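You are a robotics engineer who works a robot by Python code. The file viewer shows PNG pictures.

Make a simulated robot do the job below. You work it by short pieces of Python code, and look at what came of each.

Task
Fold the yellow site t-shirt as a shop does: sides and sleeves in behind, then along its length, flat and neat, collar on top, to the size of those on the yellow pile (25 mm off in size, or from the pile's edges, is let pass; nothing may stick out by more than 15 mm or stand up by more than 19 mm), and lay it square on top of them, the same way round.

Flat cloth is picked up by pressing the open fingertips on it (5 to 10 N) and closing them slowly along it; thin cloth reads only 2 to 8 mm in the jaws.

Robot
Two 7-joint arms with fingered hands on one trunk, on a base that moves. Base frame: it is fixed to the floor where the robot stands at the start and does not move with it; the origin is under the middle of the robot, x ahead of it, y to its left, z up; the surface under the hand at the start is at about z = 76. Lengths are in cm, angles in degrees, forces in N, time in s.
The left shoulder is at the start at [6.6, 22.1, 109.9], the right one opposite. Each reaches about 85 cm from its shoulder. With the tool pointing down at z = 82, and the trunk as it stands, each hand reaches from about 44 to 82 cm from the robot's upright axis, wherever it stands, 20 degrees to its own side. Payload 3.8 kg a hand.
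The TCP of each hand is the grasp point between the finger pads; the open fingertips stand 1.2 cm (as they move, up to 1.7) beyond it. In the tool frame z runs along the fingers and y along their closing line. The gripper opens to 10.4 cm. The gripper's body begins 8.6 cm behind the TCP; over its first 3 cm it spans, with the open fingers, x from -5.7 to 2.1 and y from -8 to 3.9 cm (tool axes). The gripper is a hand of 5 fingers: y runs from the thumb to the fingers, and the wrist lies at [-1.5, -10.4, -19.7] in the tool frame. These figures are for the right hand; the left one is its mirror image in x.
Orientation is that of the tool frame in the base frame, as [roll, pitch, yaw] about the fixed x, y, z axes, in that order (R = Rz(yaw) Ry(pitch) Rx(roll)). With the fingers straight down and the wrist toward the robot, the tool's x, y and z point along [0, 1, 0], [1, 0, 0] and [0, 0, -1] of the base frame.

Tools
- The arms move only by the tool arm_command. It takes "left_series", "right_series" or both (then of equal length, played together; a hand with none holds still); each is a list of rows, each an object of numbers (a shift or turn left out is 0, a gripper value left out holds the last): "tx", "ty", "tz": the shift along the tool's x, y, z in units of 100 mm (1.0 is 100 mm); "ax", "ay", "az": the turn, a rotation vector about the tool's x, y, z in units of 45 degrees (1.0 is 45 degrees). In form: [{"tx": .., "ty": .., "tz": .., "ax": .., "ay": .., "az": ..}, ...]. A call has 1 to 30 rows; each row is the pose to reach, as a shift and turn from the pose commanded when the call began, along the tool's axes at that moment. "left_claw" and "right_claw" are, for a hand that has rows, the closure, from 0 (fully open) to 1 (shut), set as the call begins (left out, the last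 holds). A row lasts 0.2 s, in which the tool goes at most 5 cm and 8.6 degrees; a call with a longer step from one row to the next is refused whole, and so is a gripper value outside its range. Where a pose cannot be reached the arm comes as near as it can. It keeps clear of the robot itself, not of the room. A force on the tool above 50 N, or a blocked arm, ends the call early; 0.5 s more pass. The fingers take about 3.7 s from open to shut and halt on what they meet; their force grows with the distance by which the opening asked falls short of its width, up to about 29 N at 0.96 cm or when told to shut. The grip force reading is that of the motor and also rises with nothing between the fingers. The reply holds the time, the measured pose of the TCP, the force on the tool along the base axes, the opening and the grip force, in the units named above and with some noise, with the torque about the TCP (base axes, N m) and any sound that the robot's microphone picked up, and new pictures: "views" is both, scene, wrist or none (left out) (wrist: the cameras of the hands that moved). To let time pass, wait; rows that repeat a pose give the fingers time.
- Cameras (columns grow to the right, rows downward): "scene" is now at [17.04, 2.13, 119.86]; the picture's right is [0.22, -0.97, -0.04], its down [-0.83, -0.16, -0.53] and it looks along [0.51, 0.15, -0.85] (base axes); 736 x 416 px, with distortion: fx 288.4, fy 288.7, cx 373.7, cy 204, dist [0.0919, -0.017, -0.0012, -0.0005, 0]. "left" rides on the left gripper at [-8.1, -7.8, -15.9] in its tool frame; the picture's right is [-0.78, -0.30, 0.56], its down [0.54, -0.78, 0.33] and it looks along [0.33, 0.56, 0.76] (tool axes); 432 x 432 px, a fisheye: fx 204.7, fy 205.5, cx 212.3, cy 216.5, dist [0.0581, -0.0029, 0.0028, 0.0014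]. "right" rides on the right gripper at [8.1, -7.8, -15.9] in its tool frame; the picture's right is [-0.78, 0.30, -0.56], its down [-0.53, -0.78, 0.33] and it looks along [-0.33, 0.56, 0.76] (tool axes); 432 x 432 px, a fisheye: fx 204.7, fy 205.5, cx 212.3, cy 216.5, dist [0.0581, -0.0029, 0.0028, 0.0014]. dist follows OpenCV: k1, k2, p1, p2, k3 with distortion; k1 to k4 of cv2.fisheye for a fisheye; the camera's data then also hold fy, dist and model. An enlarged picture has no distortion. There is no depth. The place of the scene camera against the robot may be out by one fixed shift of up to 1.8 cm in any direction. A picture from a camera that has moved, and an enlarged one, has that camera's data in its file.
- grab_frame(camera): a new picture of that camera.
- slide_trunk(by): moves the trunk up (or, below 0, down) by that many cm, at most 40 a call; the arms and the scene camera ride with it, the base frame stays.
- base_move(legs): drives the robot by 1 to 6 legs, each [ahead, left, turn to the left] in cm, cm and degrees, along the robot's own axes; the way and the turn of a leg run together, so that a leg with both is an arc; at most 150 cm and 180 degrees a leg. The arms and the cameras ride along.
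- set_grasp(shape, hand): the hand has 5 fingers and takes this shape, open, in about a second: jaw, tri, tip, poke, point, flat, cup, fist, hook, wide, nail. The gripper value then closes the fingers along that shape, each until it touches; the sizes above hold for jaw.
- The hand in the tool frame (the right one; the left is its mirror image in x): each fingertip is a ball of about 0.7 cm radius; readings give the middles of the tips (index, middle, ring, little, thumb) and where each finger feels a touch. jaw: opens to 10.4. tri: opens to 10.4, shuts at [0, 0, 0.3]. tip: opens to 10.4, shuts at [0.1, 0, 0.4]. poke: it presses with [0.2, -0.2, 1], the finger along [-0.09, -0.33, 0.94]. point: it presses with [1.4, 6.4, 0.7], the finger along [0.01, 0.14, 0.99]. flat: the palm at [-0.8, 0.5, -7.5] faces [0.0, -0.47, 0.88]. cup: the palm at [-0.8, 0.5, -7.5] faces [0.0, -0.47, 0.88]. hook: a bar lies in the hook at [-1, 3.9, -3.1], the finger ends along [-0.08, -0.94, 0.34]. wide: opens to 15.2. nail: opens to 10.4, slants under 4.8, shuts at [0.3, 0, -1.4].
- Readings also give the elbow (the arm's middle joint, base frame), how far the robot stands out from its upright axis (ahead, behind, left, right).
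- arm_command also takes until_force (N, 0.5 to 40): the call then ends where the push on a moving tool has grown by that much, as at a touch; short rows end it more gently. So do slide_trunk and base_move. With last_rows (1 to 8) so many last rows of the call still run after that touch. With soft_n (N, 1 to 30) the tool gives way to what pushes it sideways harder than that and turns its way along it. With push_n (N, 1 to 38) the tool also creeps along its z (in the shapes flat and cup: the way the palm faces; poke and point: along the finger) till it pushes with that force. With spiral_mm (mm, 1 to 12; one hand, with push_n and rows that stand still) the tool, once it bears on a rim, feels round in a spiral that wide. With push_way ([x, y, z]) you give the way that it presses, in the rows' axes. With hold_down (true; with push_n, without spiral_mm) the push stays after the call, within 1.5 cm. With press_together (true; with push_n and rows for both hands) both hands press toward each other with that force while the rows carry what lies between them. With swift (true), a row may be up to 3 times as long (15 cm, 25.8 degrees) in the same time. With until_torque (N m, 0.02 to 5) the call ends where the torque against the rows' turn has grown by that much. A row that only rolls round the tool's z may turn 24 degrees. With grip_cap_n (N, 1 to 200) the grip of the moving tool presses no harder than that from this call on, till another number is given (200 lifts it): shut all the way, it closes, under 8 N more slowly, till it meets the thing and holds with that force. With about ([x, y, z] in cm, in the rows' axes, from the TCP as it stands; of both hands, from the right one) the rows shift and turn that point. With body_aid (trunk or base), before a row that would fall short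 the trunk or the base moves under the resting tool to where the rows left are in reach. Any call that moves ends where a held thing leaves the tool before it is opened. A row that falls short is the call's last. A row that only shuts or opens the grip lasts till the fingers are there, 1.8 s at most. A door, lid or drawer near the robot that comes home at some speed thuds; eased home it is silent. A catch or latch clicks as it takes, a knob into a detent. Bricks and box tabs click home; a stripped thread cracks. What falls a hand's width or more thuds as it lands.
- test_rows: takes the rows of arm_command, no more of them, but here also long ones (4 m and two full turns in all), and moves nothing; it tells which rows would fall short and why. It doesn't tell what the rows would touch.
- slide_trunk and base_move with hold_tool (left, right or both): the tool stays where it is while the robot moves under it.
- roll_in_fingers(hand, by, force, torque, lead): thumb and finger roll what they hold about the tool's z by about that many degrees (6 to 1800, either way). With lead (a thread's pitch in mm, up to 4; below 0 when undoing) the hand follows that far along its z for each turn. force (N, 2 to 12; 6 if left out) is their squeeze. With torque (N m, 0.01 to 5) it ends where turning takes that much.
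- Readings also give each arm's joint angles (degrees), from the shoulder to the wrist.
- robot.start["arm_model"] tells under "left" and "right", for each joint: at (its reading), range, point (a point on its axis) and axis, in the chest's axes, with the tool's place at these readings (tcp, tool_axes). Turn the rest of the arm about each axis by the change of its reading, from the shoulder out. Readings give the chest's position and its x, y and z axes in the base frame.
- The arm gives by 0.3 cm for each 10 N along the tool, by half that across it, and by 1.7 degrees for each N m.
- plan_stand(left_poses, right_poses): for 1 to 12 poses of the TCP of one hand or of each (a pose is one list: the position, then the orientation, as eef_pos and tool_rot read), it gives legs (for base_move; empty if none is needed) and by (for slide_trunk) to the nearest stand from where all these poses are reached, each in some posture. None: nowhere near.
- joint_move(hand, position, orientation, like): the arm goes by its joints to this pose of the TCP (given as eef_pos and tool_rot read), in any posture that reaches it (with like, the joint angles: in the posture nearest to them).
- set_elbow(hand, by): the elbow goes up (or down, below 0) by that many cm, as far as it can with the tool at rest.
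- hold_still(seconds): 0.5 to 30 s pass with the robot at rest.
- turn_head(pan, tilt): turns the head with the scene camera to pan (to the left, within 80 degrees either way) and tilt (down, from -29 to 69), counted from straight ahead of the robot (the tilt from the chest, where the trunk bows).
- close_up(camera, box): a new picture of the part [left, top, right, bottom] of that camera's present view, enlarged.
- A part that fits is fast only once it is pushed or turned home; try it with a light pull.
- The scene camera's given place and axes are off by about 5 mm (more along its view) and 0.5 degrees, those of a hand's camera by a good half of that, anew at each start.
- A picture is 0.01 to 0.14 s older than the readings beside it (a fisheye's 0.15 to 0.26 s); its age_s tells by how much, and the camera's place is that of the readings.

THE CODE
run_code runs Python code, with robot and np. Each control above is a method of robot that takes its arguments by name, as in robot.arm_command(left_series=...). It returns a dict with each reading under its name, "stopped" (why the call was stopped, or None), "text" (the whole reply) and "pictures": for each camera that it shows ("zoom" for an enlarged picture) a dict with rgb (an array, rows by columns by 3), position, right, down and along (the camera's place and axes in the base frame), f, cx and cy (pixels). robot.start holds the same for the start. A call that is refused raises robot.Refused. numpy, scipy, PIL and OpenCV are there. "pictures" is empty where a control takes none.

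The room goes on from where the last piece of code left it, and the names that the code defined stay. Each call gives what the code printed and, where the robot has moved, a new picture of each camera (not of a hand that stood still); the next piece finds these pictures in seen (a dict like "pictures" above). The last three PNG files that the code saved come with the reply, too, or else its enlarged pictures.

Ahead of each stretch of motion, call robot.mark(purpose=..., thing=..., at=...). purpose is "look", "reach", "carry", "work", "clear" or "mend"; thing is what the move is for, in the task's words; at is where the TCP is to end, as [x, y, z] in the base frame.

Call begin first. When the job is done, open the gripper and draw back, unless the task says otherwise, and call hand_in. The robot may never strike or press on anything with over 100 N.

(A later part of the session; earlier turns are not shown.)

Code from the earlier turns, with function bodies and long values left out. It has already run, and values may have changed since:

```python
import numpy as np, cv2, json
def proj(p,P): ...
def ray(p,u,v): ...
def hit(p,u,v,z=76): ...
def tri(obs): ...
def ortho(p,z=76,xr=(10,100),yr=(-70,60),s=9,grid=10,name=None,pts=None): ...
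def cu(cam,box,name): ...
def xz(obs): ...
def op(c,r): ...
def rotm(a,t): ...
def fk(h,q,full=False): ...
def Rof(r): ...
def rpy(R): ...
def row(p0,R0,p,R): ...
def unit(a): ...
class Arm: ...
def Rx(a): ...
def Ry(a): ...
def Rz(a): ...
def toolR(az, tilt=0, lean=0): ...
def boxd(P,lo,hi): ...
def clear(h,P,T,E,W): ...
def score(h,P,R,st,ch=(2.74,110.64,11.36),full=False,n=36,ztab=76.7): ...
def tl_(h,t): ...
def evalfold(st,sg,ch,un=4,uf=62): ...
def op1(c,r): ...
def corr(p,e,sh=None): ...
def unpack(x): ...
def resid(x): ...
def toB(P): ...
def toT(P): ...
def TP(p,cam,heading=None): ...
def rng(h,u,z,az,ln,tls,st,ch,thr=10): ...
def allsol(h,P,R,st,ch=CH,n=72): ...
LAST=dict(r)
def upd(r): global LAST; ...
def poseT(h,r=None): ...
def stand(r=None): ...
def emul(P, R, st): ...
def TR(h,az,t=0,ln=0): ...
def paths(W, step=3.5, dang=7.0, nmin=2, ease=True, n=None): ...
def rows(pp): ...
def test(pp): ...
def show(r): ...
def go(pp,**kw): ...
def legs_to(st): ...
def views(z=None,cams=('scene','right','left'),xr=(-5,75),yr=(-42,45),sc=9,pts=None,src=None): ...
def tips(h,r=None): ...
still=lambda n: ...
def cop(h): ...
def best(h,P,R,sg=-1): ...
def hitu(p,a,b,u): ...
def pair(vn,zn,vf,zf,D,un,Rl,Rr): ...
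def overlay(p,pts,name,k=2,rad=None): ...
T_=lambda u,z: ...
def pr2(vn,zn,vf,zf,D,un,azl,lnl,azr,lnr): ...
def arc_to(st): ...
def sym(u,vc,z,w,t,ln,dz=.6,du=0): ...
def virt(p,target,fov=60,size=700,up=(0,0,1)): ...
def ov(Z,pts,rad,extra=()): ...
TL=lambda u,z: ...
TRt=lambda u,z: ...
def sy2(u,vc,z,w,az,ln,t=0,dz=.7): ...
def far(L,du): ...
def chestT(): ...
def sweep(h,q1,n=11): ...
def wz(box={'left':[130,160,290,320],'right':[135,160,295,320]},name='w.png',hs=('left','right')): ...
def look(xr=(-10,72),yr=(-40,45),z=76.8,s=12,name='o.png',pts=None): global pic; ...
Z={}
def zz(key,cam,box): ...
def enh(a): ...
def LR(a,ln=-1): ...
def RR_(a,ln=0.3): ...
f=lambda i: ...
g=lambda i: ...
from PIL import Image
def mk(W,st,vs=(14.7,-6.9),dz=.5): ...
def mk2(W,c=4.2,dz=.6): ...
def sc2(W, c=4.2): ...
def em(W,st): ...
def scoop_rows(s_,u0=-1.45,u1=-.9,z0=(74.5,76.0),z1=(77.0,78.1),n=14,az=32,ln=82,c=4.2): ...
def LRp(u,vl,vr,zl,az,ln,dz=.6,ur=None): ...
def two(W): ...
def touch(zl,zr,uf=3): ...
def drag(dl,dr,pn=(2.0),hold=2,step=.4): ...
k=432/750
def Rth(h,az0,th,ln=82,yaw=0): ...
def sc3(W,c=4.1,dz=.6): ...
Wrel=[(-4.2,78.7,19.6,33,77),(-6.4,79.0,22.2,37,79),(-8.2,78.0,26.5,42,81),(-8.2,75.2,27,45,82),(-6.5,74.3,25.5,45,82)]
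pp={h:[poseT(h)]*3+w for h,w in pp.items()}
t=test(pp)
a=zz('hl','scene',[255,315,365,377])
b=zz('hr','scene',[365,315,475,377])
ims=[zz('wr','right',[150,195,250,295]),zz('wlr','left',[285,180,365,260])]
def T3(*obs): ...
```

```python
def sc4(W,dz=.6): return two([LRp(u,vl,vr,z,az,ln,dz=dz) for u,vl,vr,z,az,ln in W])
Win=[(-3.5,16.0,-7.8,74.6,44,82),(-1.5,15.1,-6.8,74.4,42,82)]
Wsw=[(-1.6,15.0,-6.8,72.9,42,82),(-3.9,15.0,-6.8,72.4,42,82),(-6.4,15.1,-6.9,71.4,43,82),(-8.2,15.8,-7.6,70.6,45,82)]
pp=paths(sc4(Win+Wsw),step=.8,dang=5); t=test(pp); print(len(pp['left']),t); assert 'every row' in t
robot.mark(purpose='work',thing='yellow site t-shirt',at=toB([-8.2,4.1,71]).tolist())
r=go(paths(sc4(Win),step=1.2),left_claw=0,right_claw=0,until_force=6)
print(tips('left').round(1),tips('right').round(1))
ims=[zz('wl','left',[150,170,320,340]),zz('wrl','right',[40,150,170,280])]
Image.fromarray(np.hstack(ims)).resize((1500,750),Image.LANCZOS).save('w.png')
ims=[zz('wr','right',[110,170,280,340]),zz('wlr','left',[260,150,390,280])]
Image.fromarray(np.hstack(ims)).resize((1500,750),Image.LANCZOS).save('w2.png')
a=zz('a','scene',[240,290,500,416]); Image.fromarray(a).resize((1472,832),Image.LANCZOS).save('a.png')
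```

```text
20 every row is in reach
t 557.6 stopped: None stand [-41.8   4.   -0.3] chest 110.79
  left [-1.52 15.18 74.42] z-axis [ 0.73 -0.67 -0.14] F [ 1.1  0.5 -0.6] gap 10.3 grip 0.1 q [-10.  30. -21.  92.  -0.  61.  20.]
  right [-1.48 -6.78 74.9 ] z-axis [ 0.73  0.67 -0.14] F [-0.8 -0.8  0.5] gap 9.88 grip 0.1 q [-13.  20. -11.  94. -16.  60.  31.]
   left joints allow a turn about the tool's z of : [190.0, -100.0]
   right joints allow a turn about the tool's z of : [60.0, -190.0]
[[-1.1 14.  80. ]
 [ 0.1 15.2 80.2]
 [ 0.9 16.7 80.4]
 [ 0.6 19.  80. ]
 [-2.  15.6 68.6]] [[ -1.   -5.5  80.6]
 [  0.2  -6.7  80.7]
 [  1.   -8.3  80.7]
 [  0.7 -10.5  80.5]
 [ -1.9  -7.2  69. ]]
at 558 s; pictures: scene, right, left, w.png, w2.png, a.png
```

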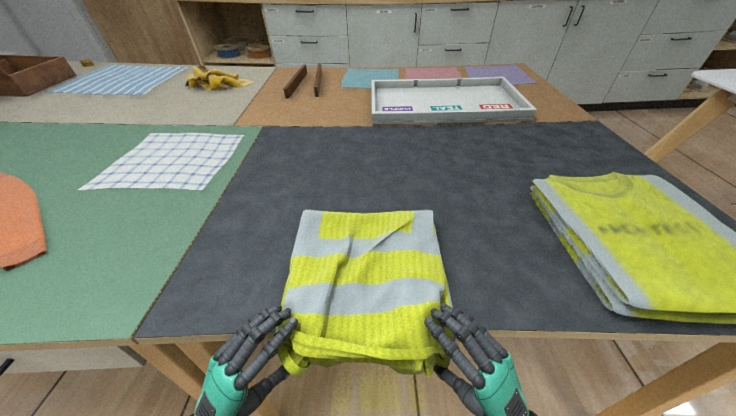

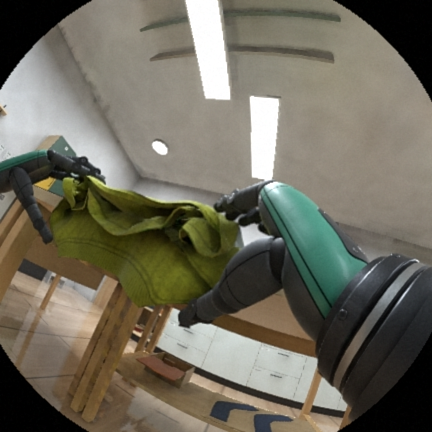

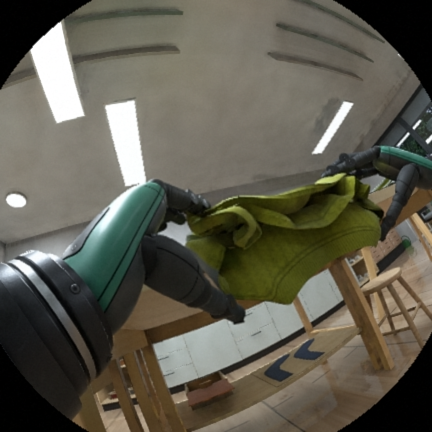

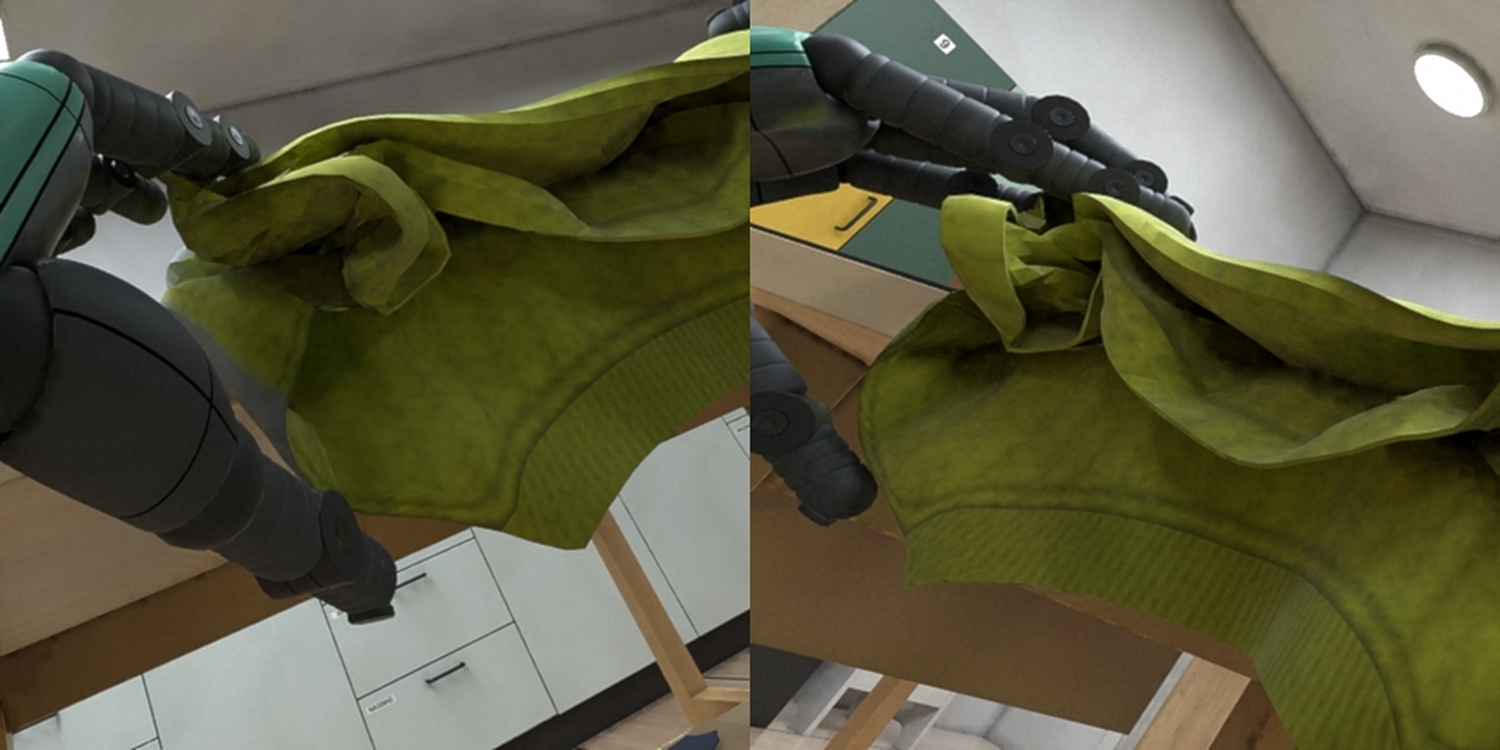

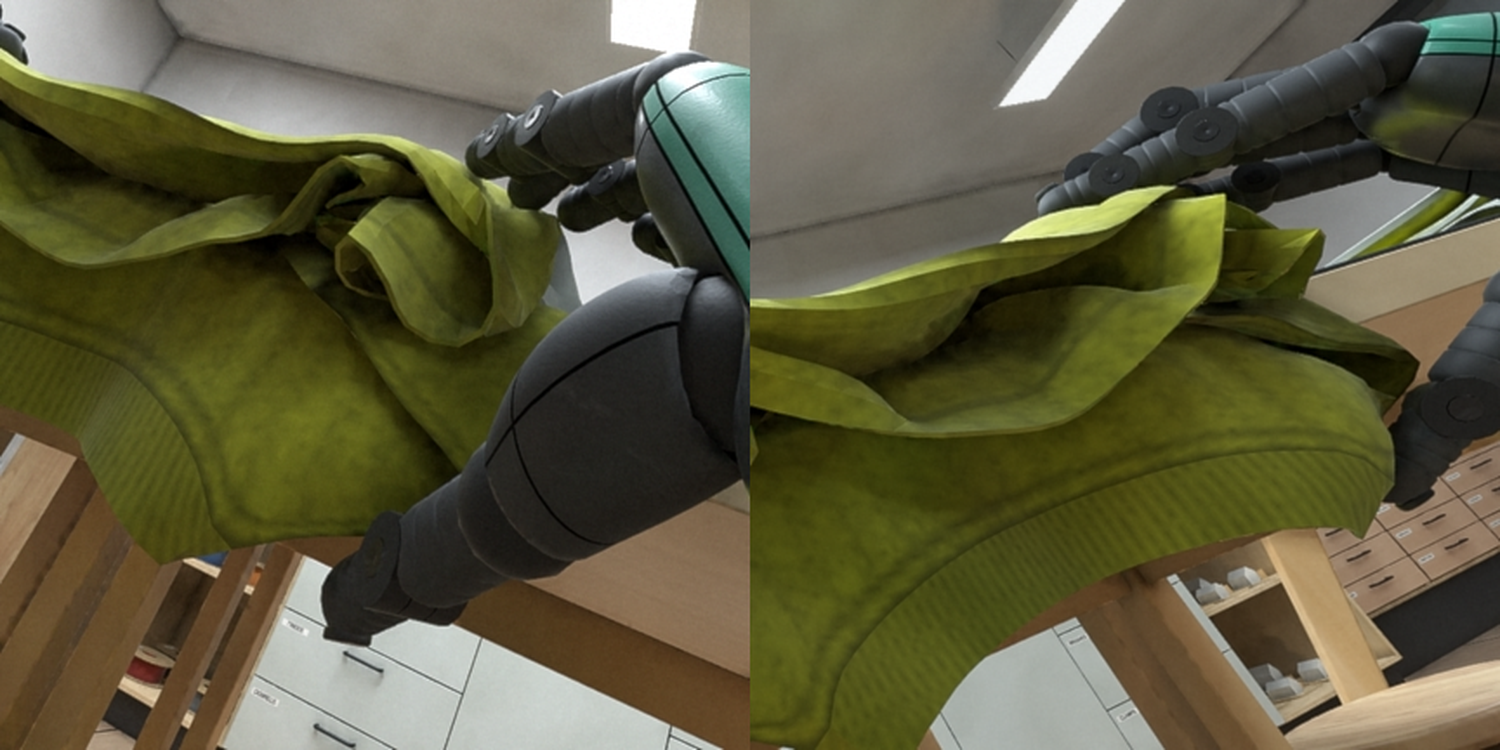

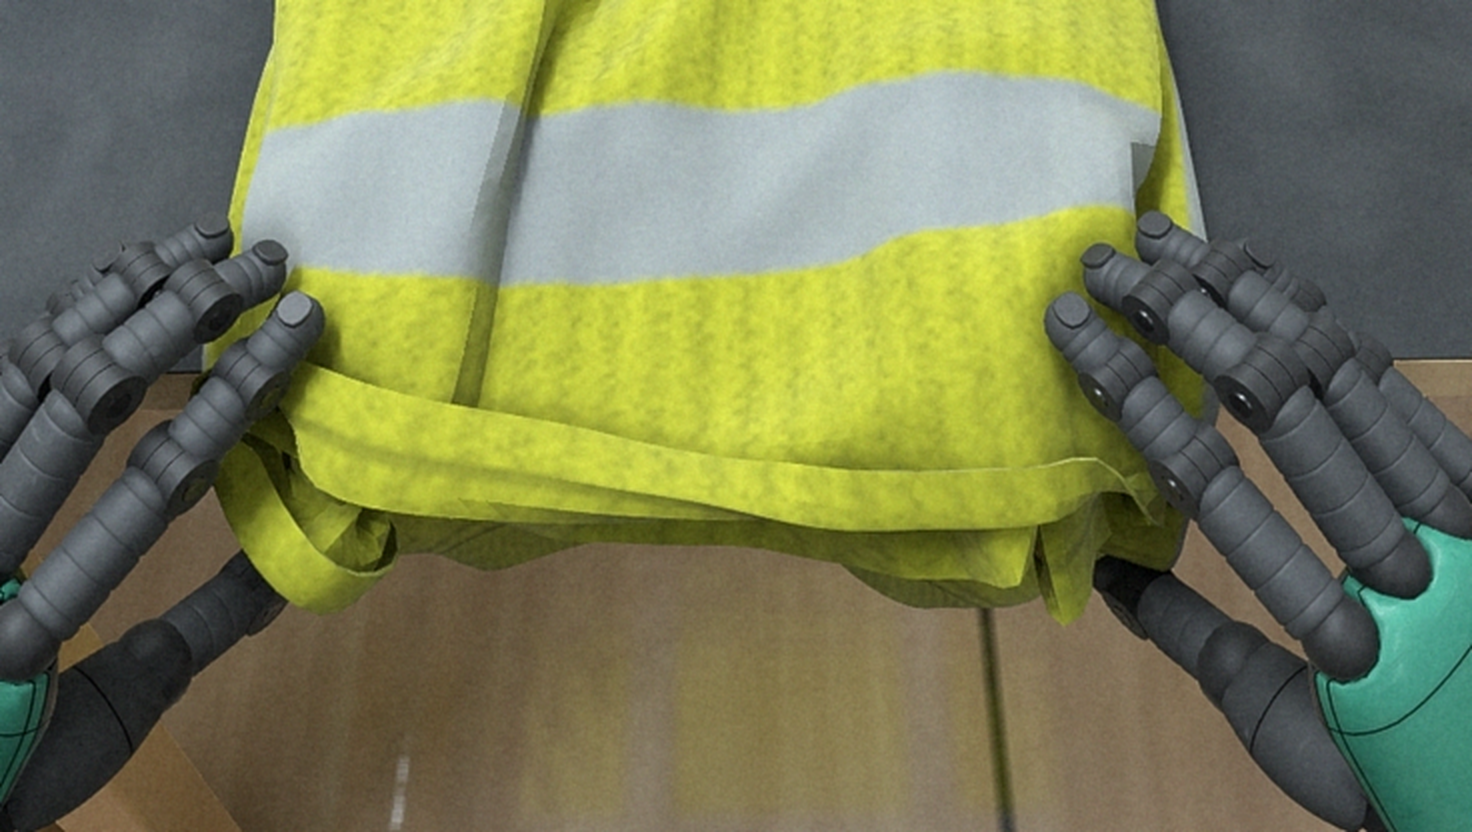

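```python
pp=paths(sc4(Wsw),step=.6,dang=5); t=test(pp); assert 'every row' in t,t
r=go(pp,until_force=8)
a=zz('a','scene',[240,290,500,416]); Image.fromarray(a).resize((1472,832),Image.LANCZOS).save('a.png')
wz(box={'left':[150,100,390,340],'right':[40,100,280,340]})
look(xr=(-12,34),yr=(-18,26),z=78,s=22)
```

```text
t 562.1 stopped: None stand [-41.8   4.   -0.3] chest 110.79
  left [-8.17 15.81 70.6 ] z-axis [ 0.7  -0.7  -0.14] F [ 1.3  0.4 -0.5] gap 10.3 grip 0.1 q [-16.  31. -22.  87.  -2.  71.  18.]
  right [-8.12 -7.61 71.2 ] z-axis [ 0.71  0.69 -0.14] F [-0.  -0.6  0.4] gap 9.88 grip 0.1 q [-19.  21. -12.  89. -15.  71.  27.]
   left joints allow a turn about the tool's z of : [150.0, -50.0]
   right joints allow a turn about the tool's z of : [40.0, -190.0]
at 562 s; pictures: scene, right, left, a.png, w.png, o.png
```

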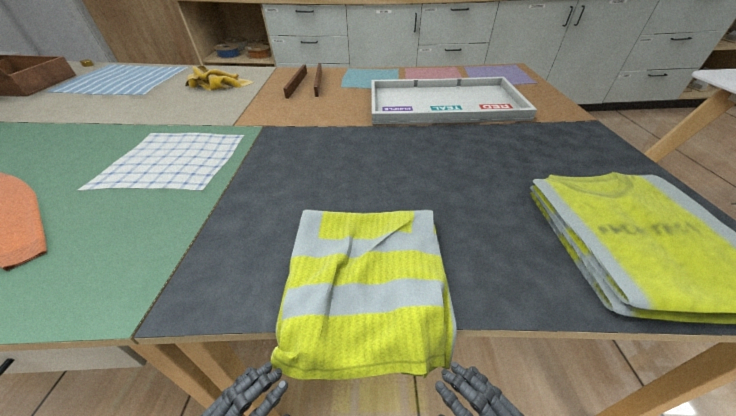

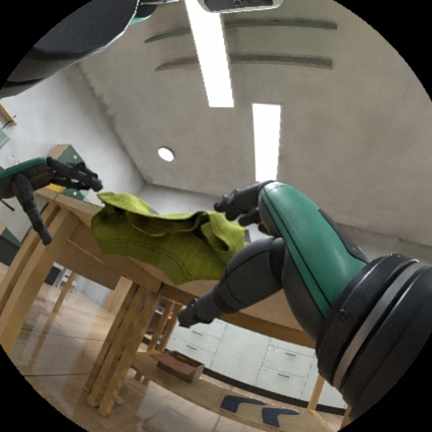

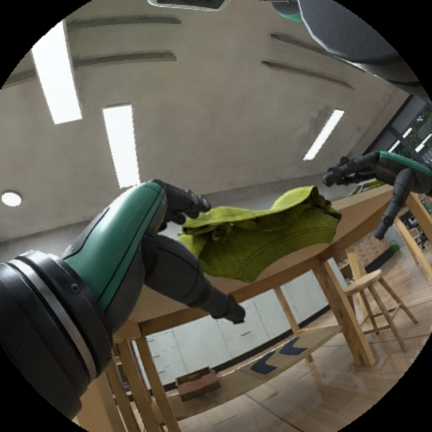

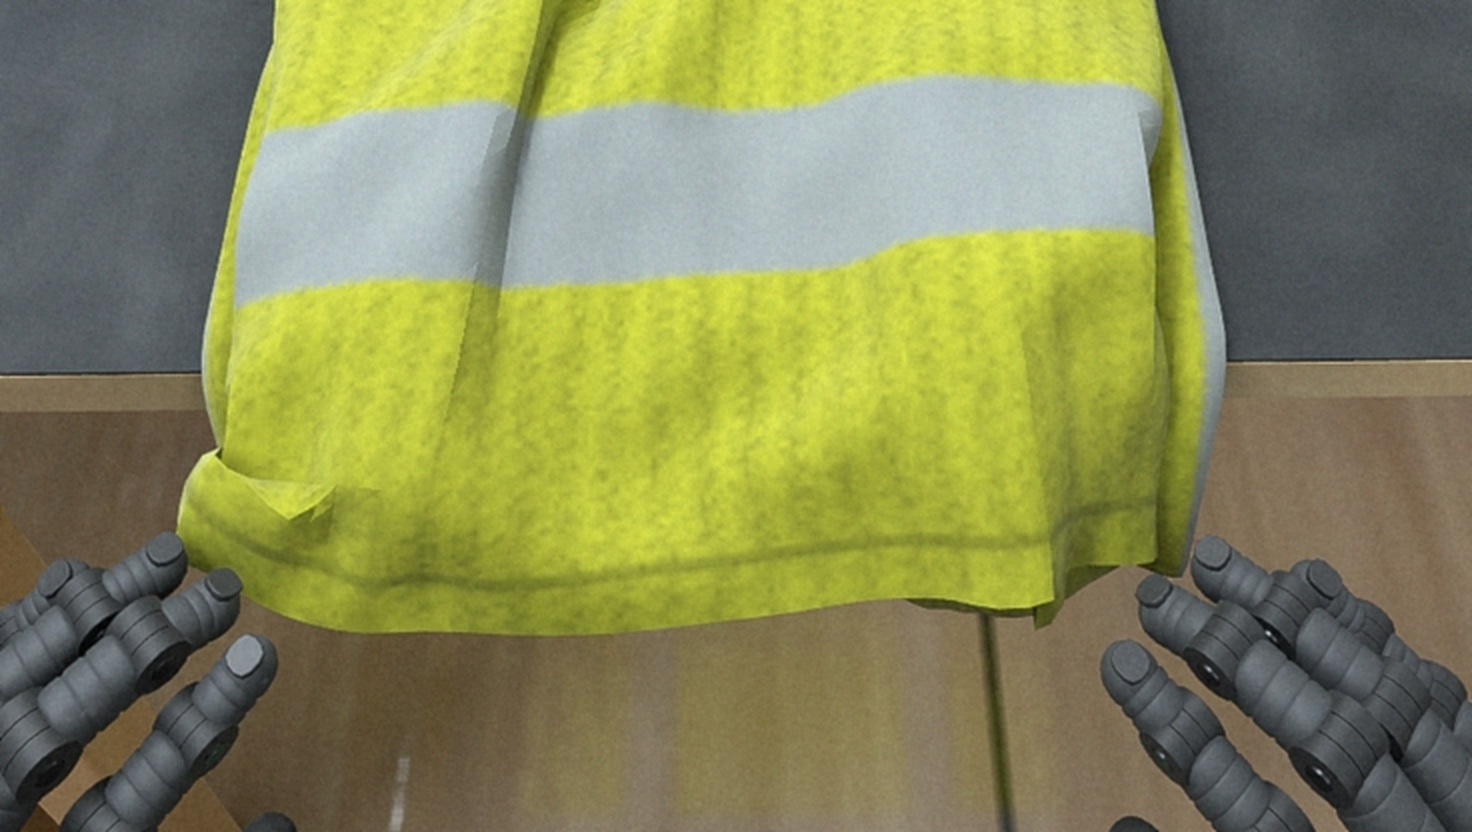

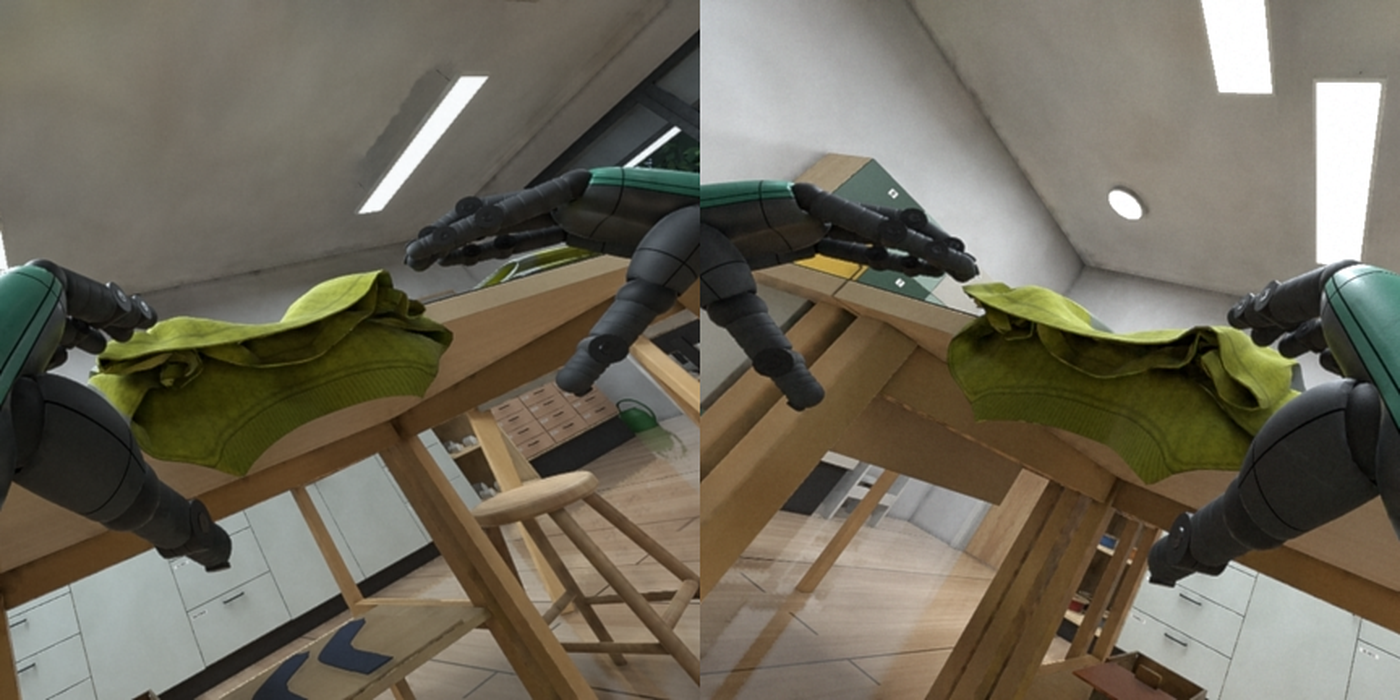

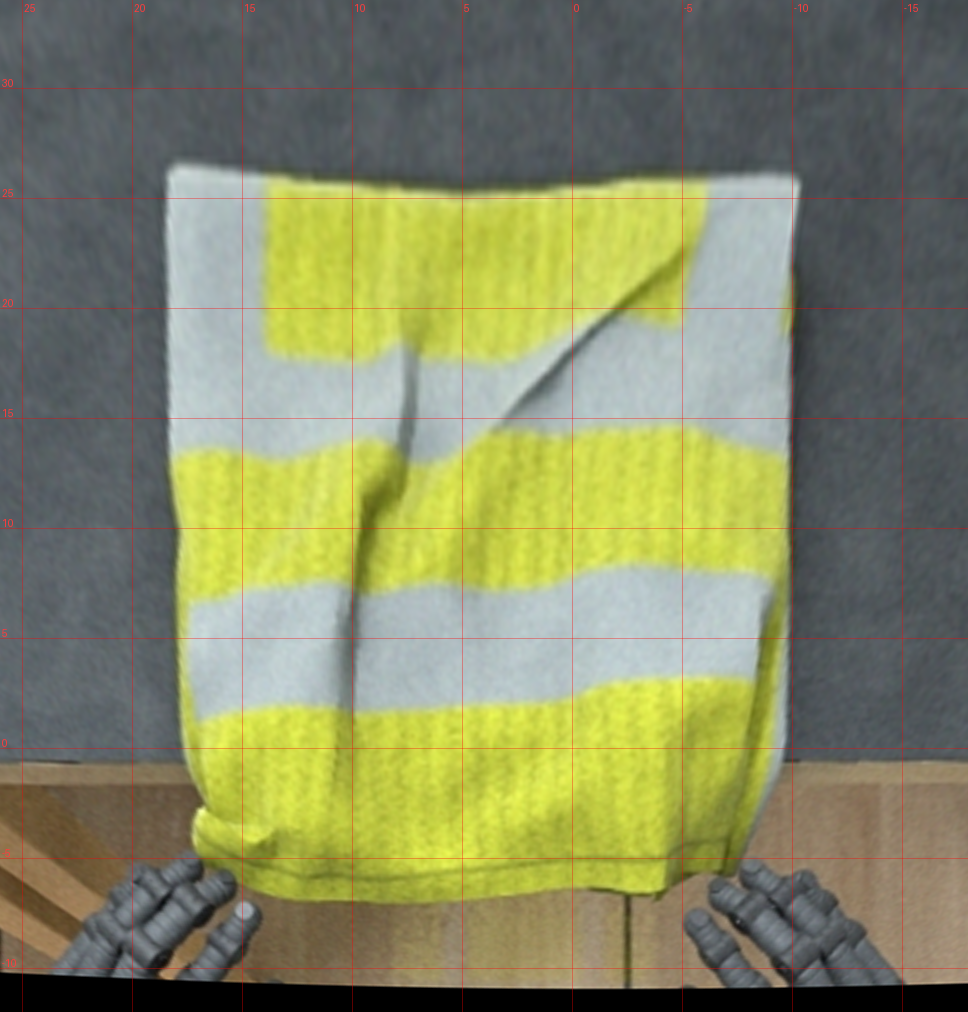

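```python
robot.mark(purpose='reach',thing='yellow site t-shirt',at=toB([-2.2,4.3,78]).tolist())
Win=[(-8.0,16.0,-7.8,73.6,45,82),(-5.5,16.0,-7.8,74.4,44,82),(-1.55,15.2,-6.6,74.3,44,82)]
pp=paths(sc4(Win),step=1.3); t=test(pp); assert 'every row' in t,t
r=go(pp,until_force=6)
W=[]
for i in range(1,22):
    a=min(1,i/15); b=np.clip((i-12)/5,0,1)
    W.append((-1.55-.65*b,15.2,-6.6,74.3+3.6*a,44,82))
pp=sc4(W); t=test(pp); assert 'every row' in t,t
r=go(pp,left_claw=1,right_claw=1,grip_cap_n=12)
a=zz('a','scene',[240,270,500,416]); Image.fromarray(a).resize((1472,832),Image.LANCZOS).save('a.png')
ims=[zz('wl','left',[160,160,340,340]),zz('wrl','right',[30,130,160,260])]
Image.fromarray(np.hstack(ims)).resize((1500,750),Image.LANCZOS).save('w.png')
ims=[zz('wr','right',[90,160,270,340]),zz('wlr','left',[270,130,400,260])]
Image.fromarray(np.hstack(ims)).resize((1500,750),Image.LANCZOS).save('w2.png')
```

```text
t 566.7 stopped: None stand [-41.8   4.   -0.3] chest 110.78
  left [-1.54 15.14 74.27] z-axis [ 0.71 -0.69 -0.14] F [ 1.2  0.4 -0.5] gap 10.3 grip 0.2 q [ -9.  31. -22.  91.  -0.  62.  21.]
  right [-1.55 -6.54 74.9 ] z-axis [ 0.71  0.69 -0.14] F [-0.7 -0.6  0.2] gap 9.88 grip 0.1 q [-12.  21. -12.  93. -15.  62.  31.]
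   left joints allow a turn about the tool's z of : [190.0, -100.0]
   right joints allow a turn about the tool's z of : [110.0, -190.0]
t 571.5 stopped: None stand [-41.8   4.   -0.3] chest 110.84
  left [-2.15 15.22 77.91] z-axis [ 0.72 -0.68 -0.14] F [ 1.5  0.3 -0.4] gap 2.38 grip 11.6 q [-14.  34. -19. 101.   1.  57.  21.]
  right [-2.25 -6.61 78.52] z-axis [ 0.71  0.69 -0.14] F [-0.2 -0.9  0. ] gap 2.65 grip 4.8 q [-17.  23. -10. 102. -15.  56.  34.]
   left_mean force : [1.28, 0.17, -0.51]
   right_mean force : [-0.23, -0.81, 0.04]
   left joints allow a turn about the tool's z of : [190.0, -100.0]
   right joints allow a turn about the tool's z of : [100.0, -190.0]
at 573 s; pictures: scene, right, left, a.png, w.png, w2.png
```

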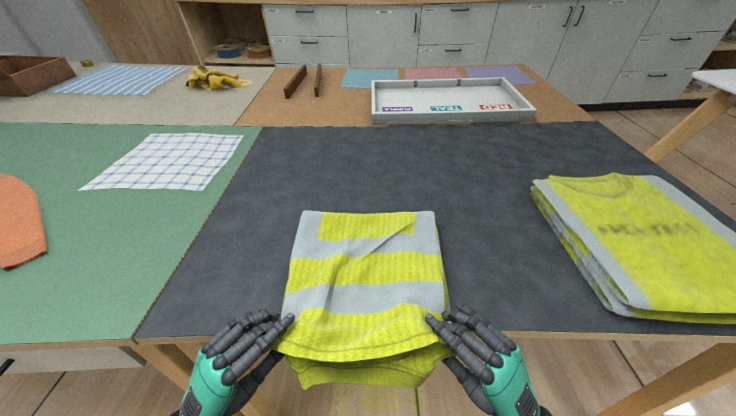

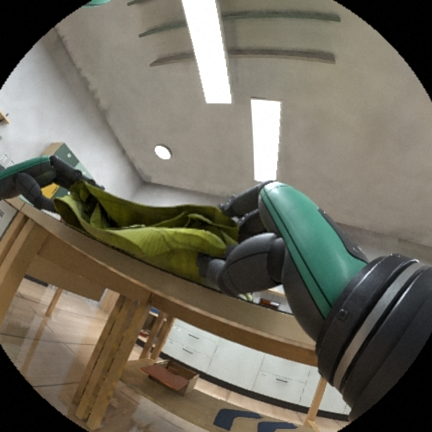

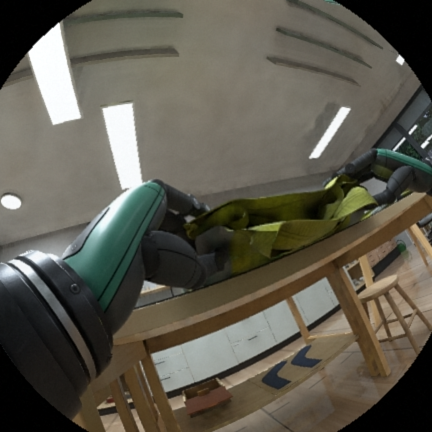

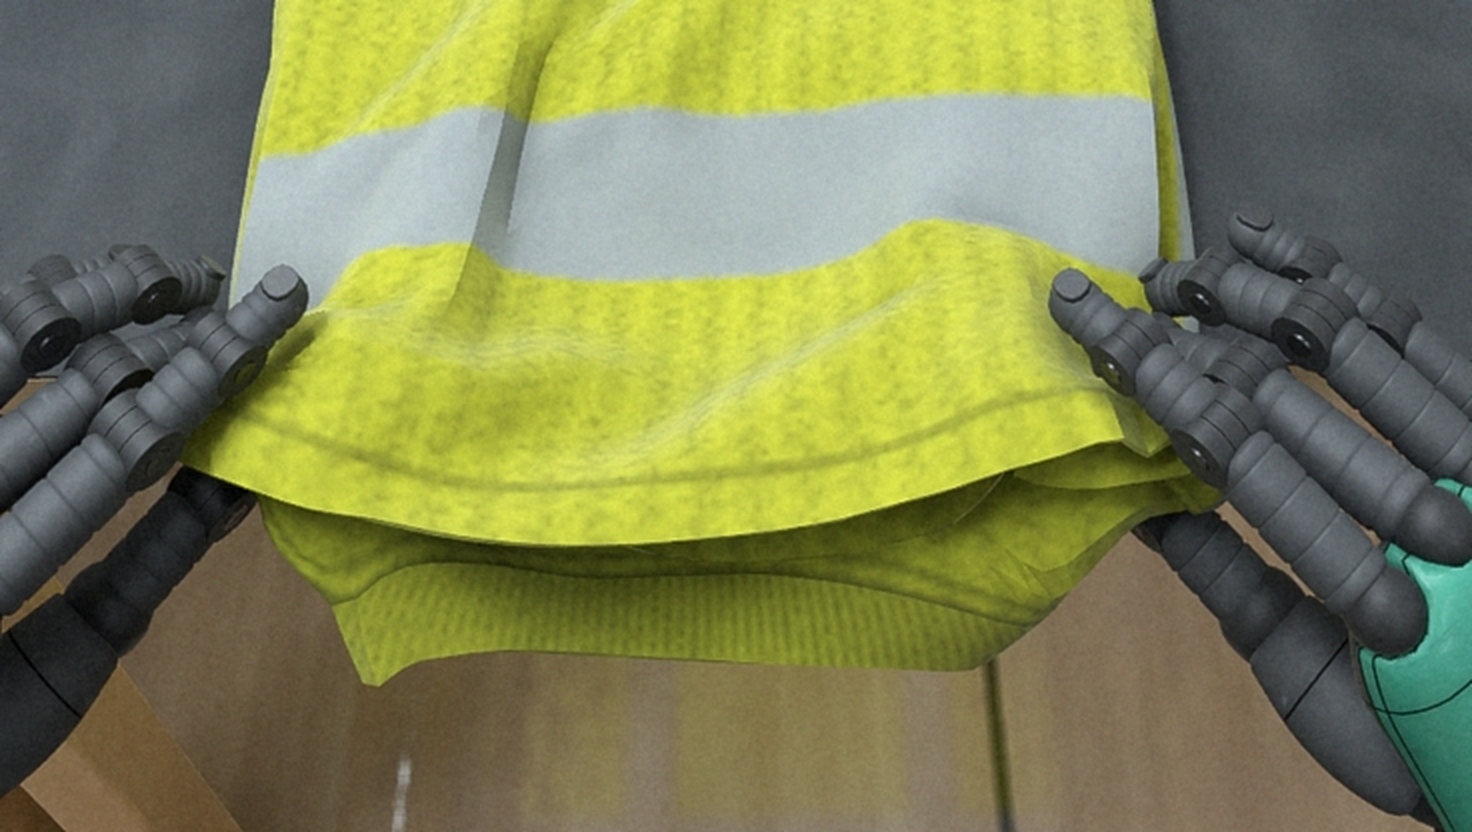

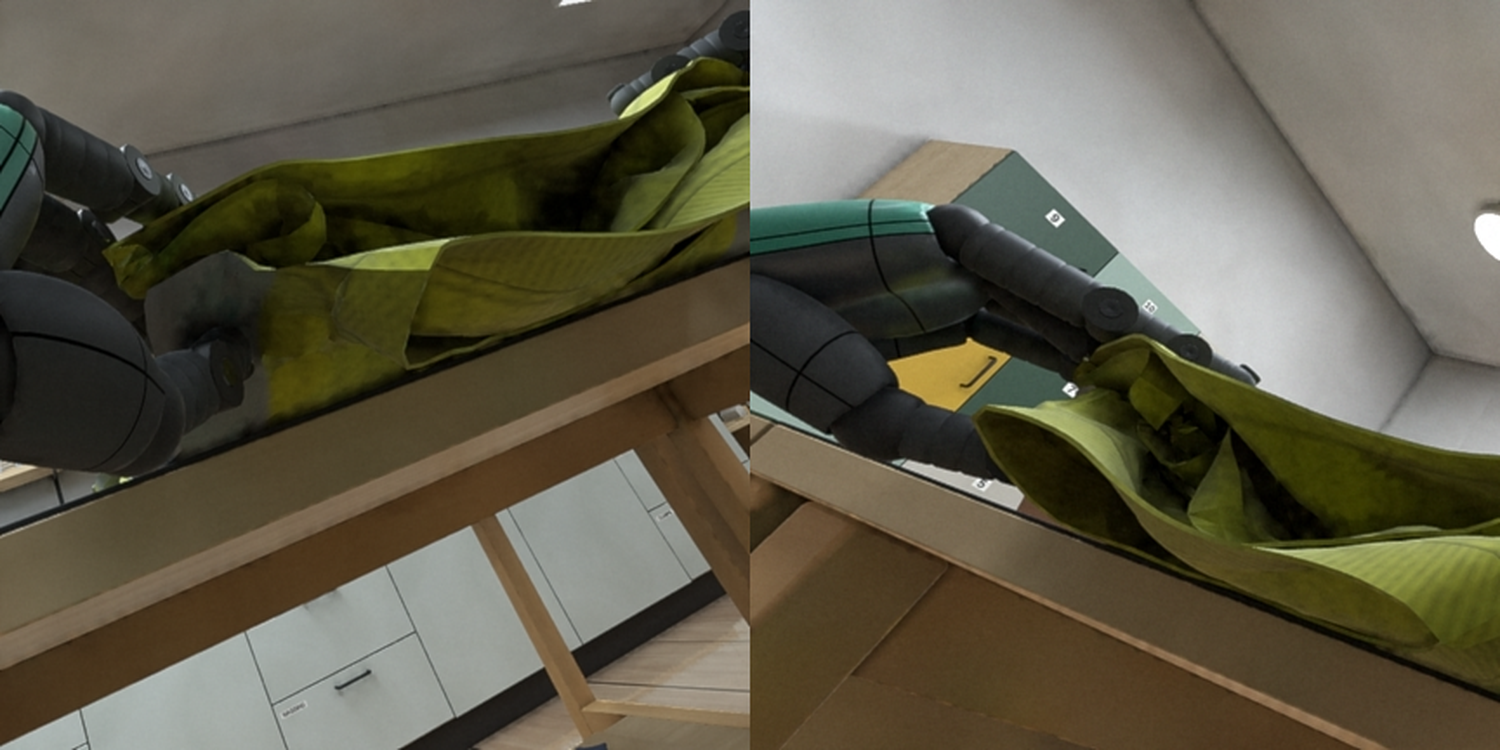

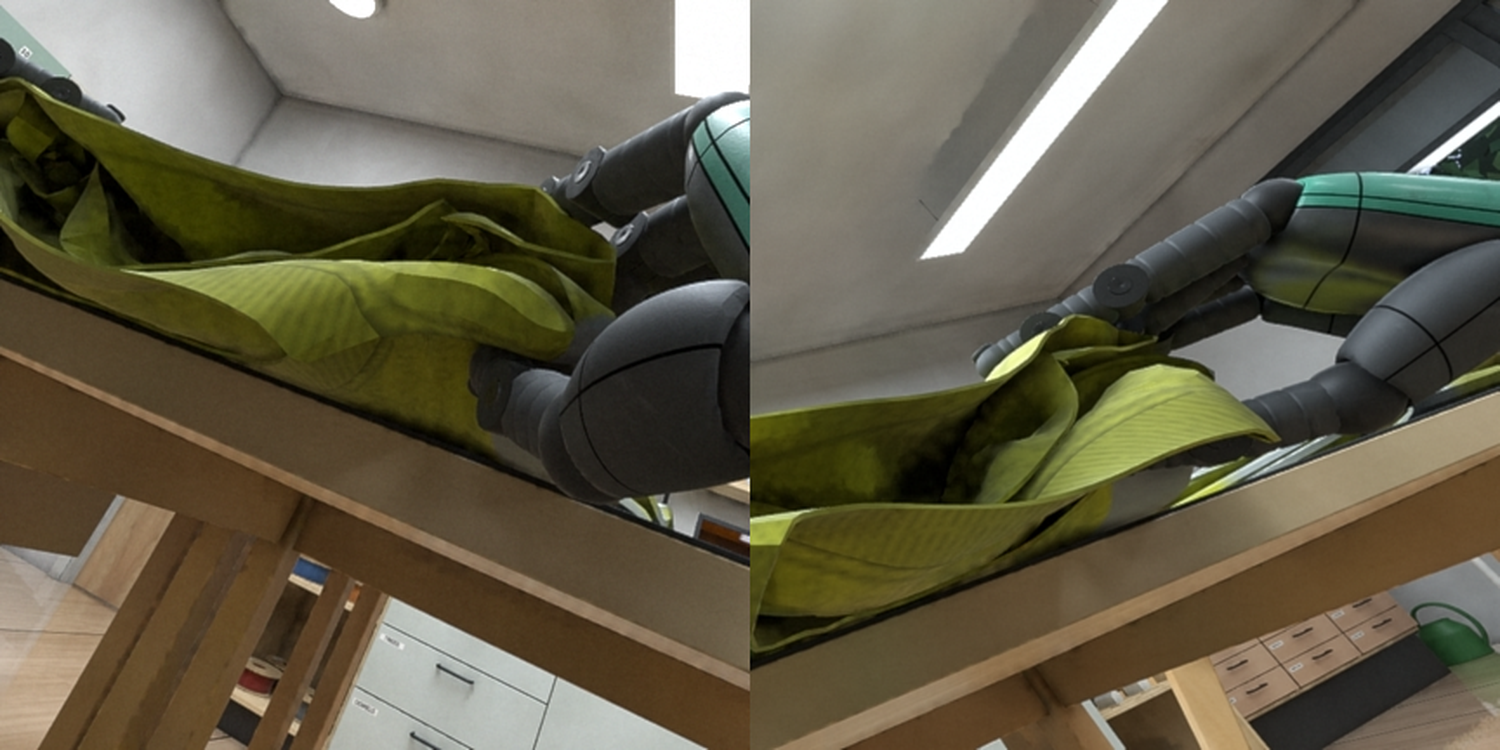

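```python
r=upd(robot.hold_still(seconds=.5)); show(r)
for h in('left','right'): print(h,LAST[h+'_fingertips'],'\n',tips(h).round(1))
wz(box={'left':[130,150,290,310],'right':[140,150,300,310]})
```

```text
t 573.1 stopped: None stand [-41.8   4.   -0.3] chest 110.84
  left [-2.15 15.21 77.91] z-axis [ 0.72 -0.68 -0.14] F [ 1.6  0.4 -0.5] gap 2.47 grip 12.3 q [-14.  34. -19. 101.   1.  57.  21.]
  right [-2.24 -6.6  78.51] z-axis [ 0.71  0.69 -0.14] F [ 0.2 -0.7  0.1] gap 2.79 grip 12.3 q [-17.  23. -10. 102. -15.  56.  34.]
   left_mean force : [1.69, 0.2, -0.45]
   right_mean force : [0.0, -0.8, 0.07]
left [[-0.52, 4.6, 0.54], [1.16, 0.43, 0.74], [2.82, 2.19, 0.0], [4.35, 2.39, -1.08], [-0.3, -0.43, 0.07]] 
 [[-1.7 14.  82.4]
 [-0.8 15.5 78.2]
 [ 0.  17.  80.1]
 [ 0.3 18.9 80.4]
 [-2.4 15.  77.5]]
right [[0.47, 4.62, 0.6], [-1.07, 0.3, 0.55], [-2.66, 2.23, 0.02], [-4.21, 3.85, -1.16], [0.32, -0.51, 0.14]] 
 [[ -1.7  -5.4  83. ]
 [ -1.1  -7.   78.7]
 [ -0.1  -8.3  80.7]
 [  0.3 -10.1  82.5]
 [ -2.4  -6.3  78. ]]
at 573 s; pictures: scene, w.png
```

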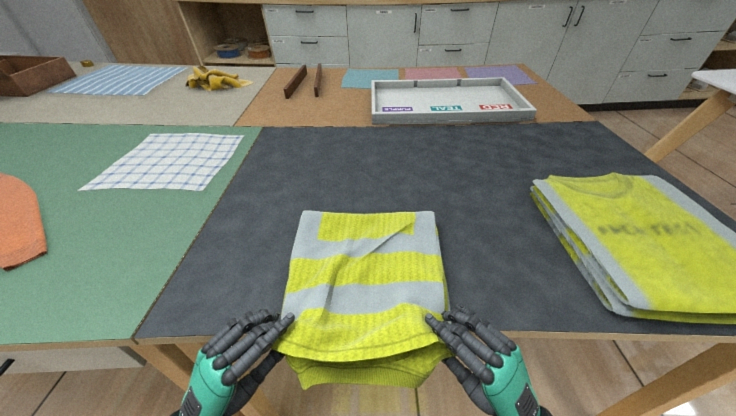

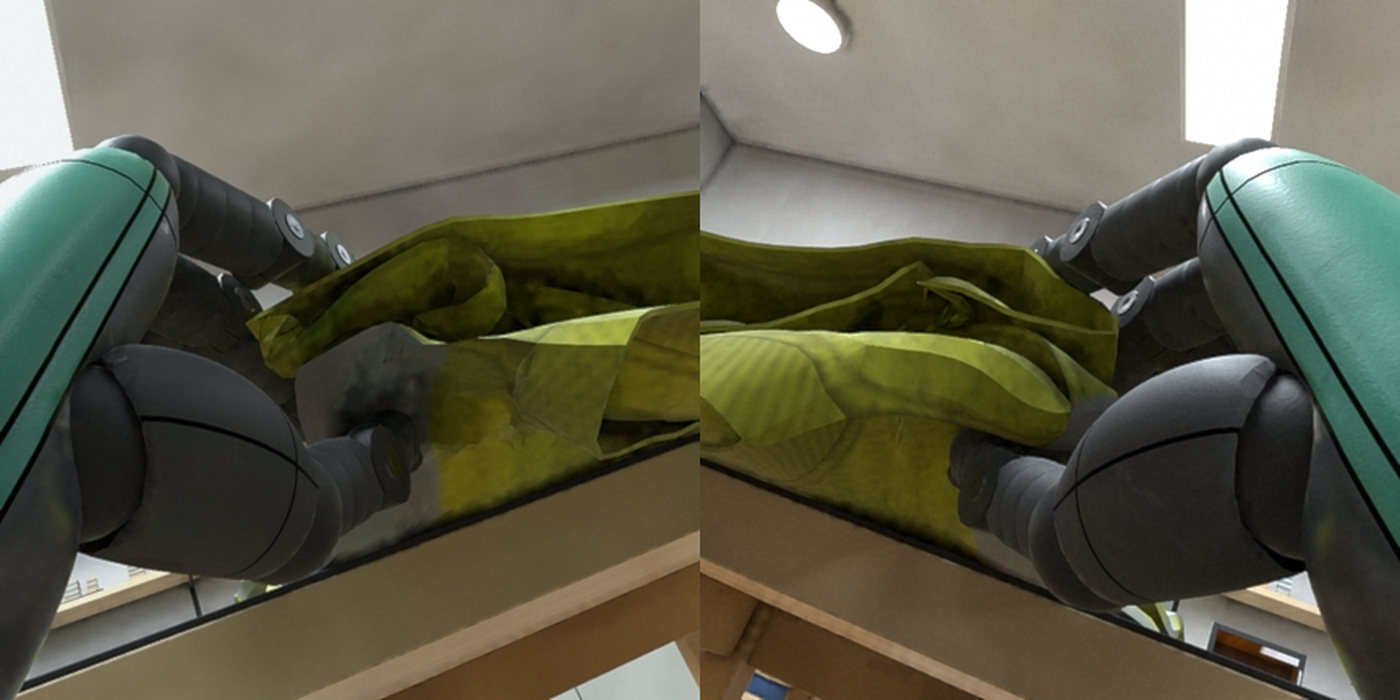

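```python
robot.mark(purpose='mend',thing='yellow site t-shirt',at=toB([-2.2,4.3,78.2]).tolist())
pp={h:[poseT(h)]*4 for h in('left','right')}
r=go(pp,left_claw=.82,right_claw=.82)
for h in('left','right'): print(h,LAST[h+'_fingertips'])
```

```text
t 574.0 stopped: None stand [-41.8   4.   -0.3] chest 110.84
  left [-2.15 15.22 77.91] z-axis [ 0.72 -0.68 -0.14] F [ 1.7  0.4 -0.4] gap 2.47 grip 12.5 q [-14.  34. -19. 101.   1.  57.  21.]
  right [-2.24 -6.6  78.51] z-axis [ 0.71  0.69 -0.14] F [ 0.2 -0.7  0.1] gap 2.79 grip 11.5 q [-17.  23. -10. 102. -15.  56.  34.]
   left_mean force : [1.69, 0.19, -0.43]
   right_mean force : [0.02, -0.77, 0.08]
   left joints allow a turn about the tool's z of : [190.0, -100.0]
   right joints allow a turn about the tool's z of : [100.0, -190.0]
left [[-0.52, 4.6, 0.54], [1.16, 0.43, 0.74], [2.82, 2.19, 0.0], [4.35, 2.39, -1.08], [-0.3, -0.43, 0.07]]
right [[0.47, 4.62, 0.6], [-1.07, 0.3, 0.55], [-2.66, 2.23, 0.02], [-4.21, 3.85, -1.16], [0.32, -0.51, 0.14]]
at 574 s; pictures: scene
```

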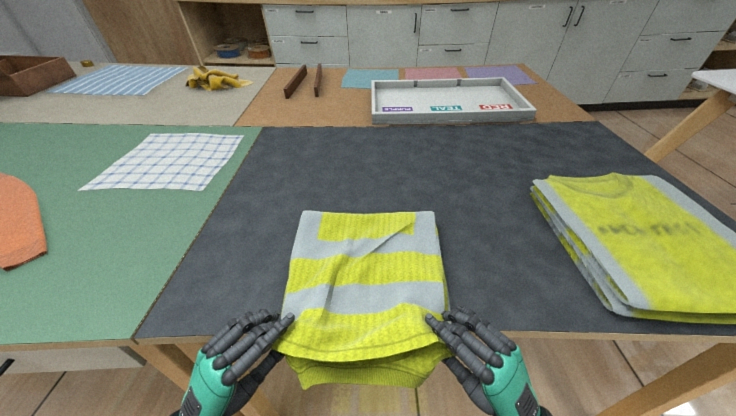

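```python
W=[(-2.2,15.2,-6.6,z,44,82) for z in(78.1,78.5,78.9,79.2,79.3,79.3)]
pp=sc4(W); assert 'every row' in test(pp)
r=go(pp,left_claw=.66,right_claw=.66)
for h in('left','right'): print(h,LAST[h+'_fingertips'],tips(h)[4].round(1))
ims=[zz('wl','left',[160,160,340,340]),zz('wr','right',[90,160,270,340])]
Image.fromarray(np.hstack(ims)).resize((1500,750),Image.LANCZOS).save('w.png')
```

```text
t 575.4 stopped: None stand [-41.8   4.   -0.3] chest 110.84
  left [-2.26 15.17 79.31] z-axis [ 0.71 -0.69 -0.14] F [ 1.1  0.3 -0.8] gap 3.5 grip 0.1 q [-15.  35. -18. 104.   2.  55.  22.]
  right [-2.2  -6.56 79.88] z-axis [ 0.71  0.69 -0.14] F [-0.4 -0.4 -0.2] gap 3.54 grip 0.1 q [-18.  24. -10. 105. -15.  55.  34.]
   left joints allow a turn about the tool's z of : [190.0, -100.0]
   right joints allow a turn about the tool's z of : [100.0, -180.0]
left [[-0.62, 2.46, 0.46], [1.06, 2.49, 0.38], [2.82, 2.45, 0.0], [4.3, 2.7, -1.15], [-0.01, -2.63, 0.26]] [-2.3 15.2 76.7]
right [[0.56, 2.56, 0.41], [-1.12, 2.53, 0.38], [-2.71, 2.51, 0.1], [-4.32, 2.66, -1.21], [0.06, -2.61, 0.26]] [-2.3 -6.6 77.3]
at 576 s; pictures: scene, right, left, w.png
```

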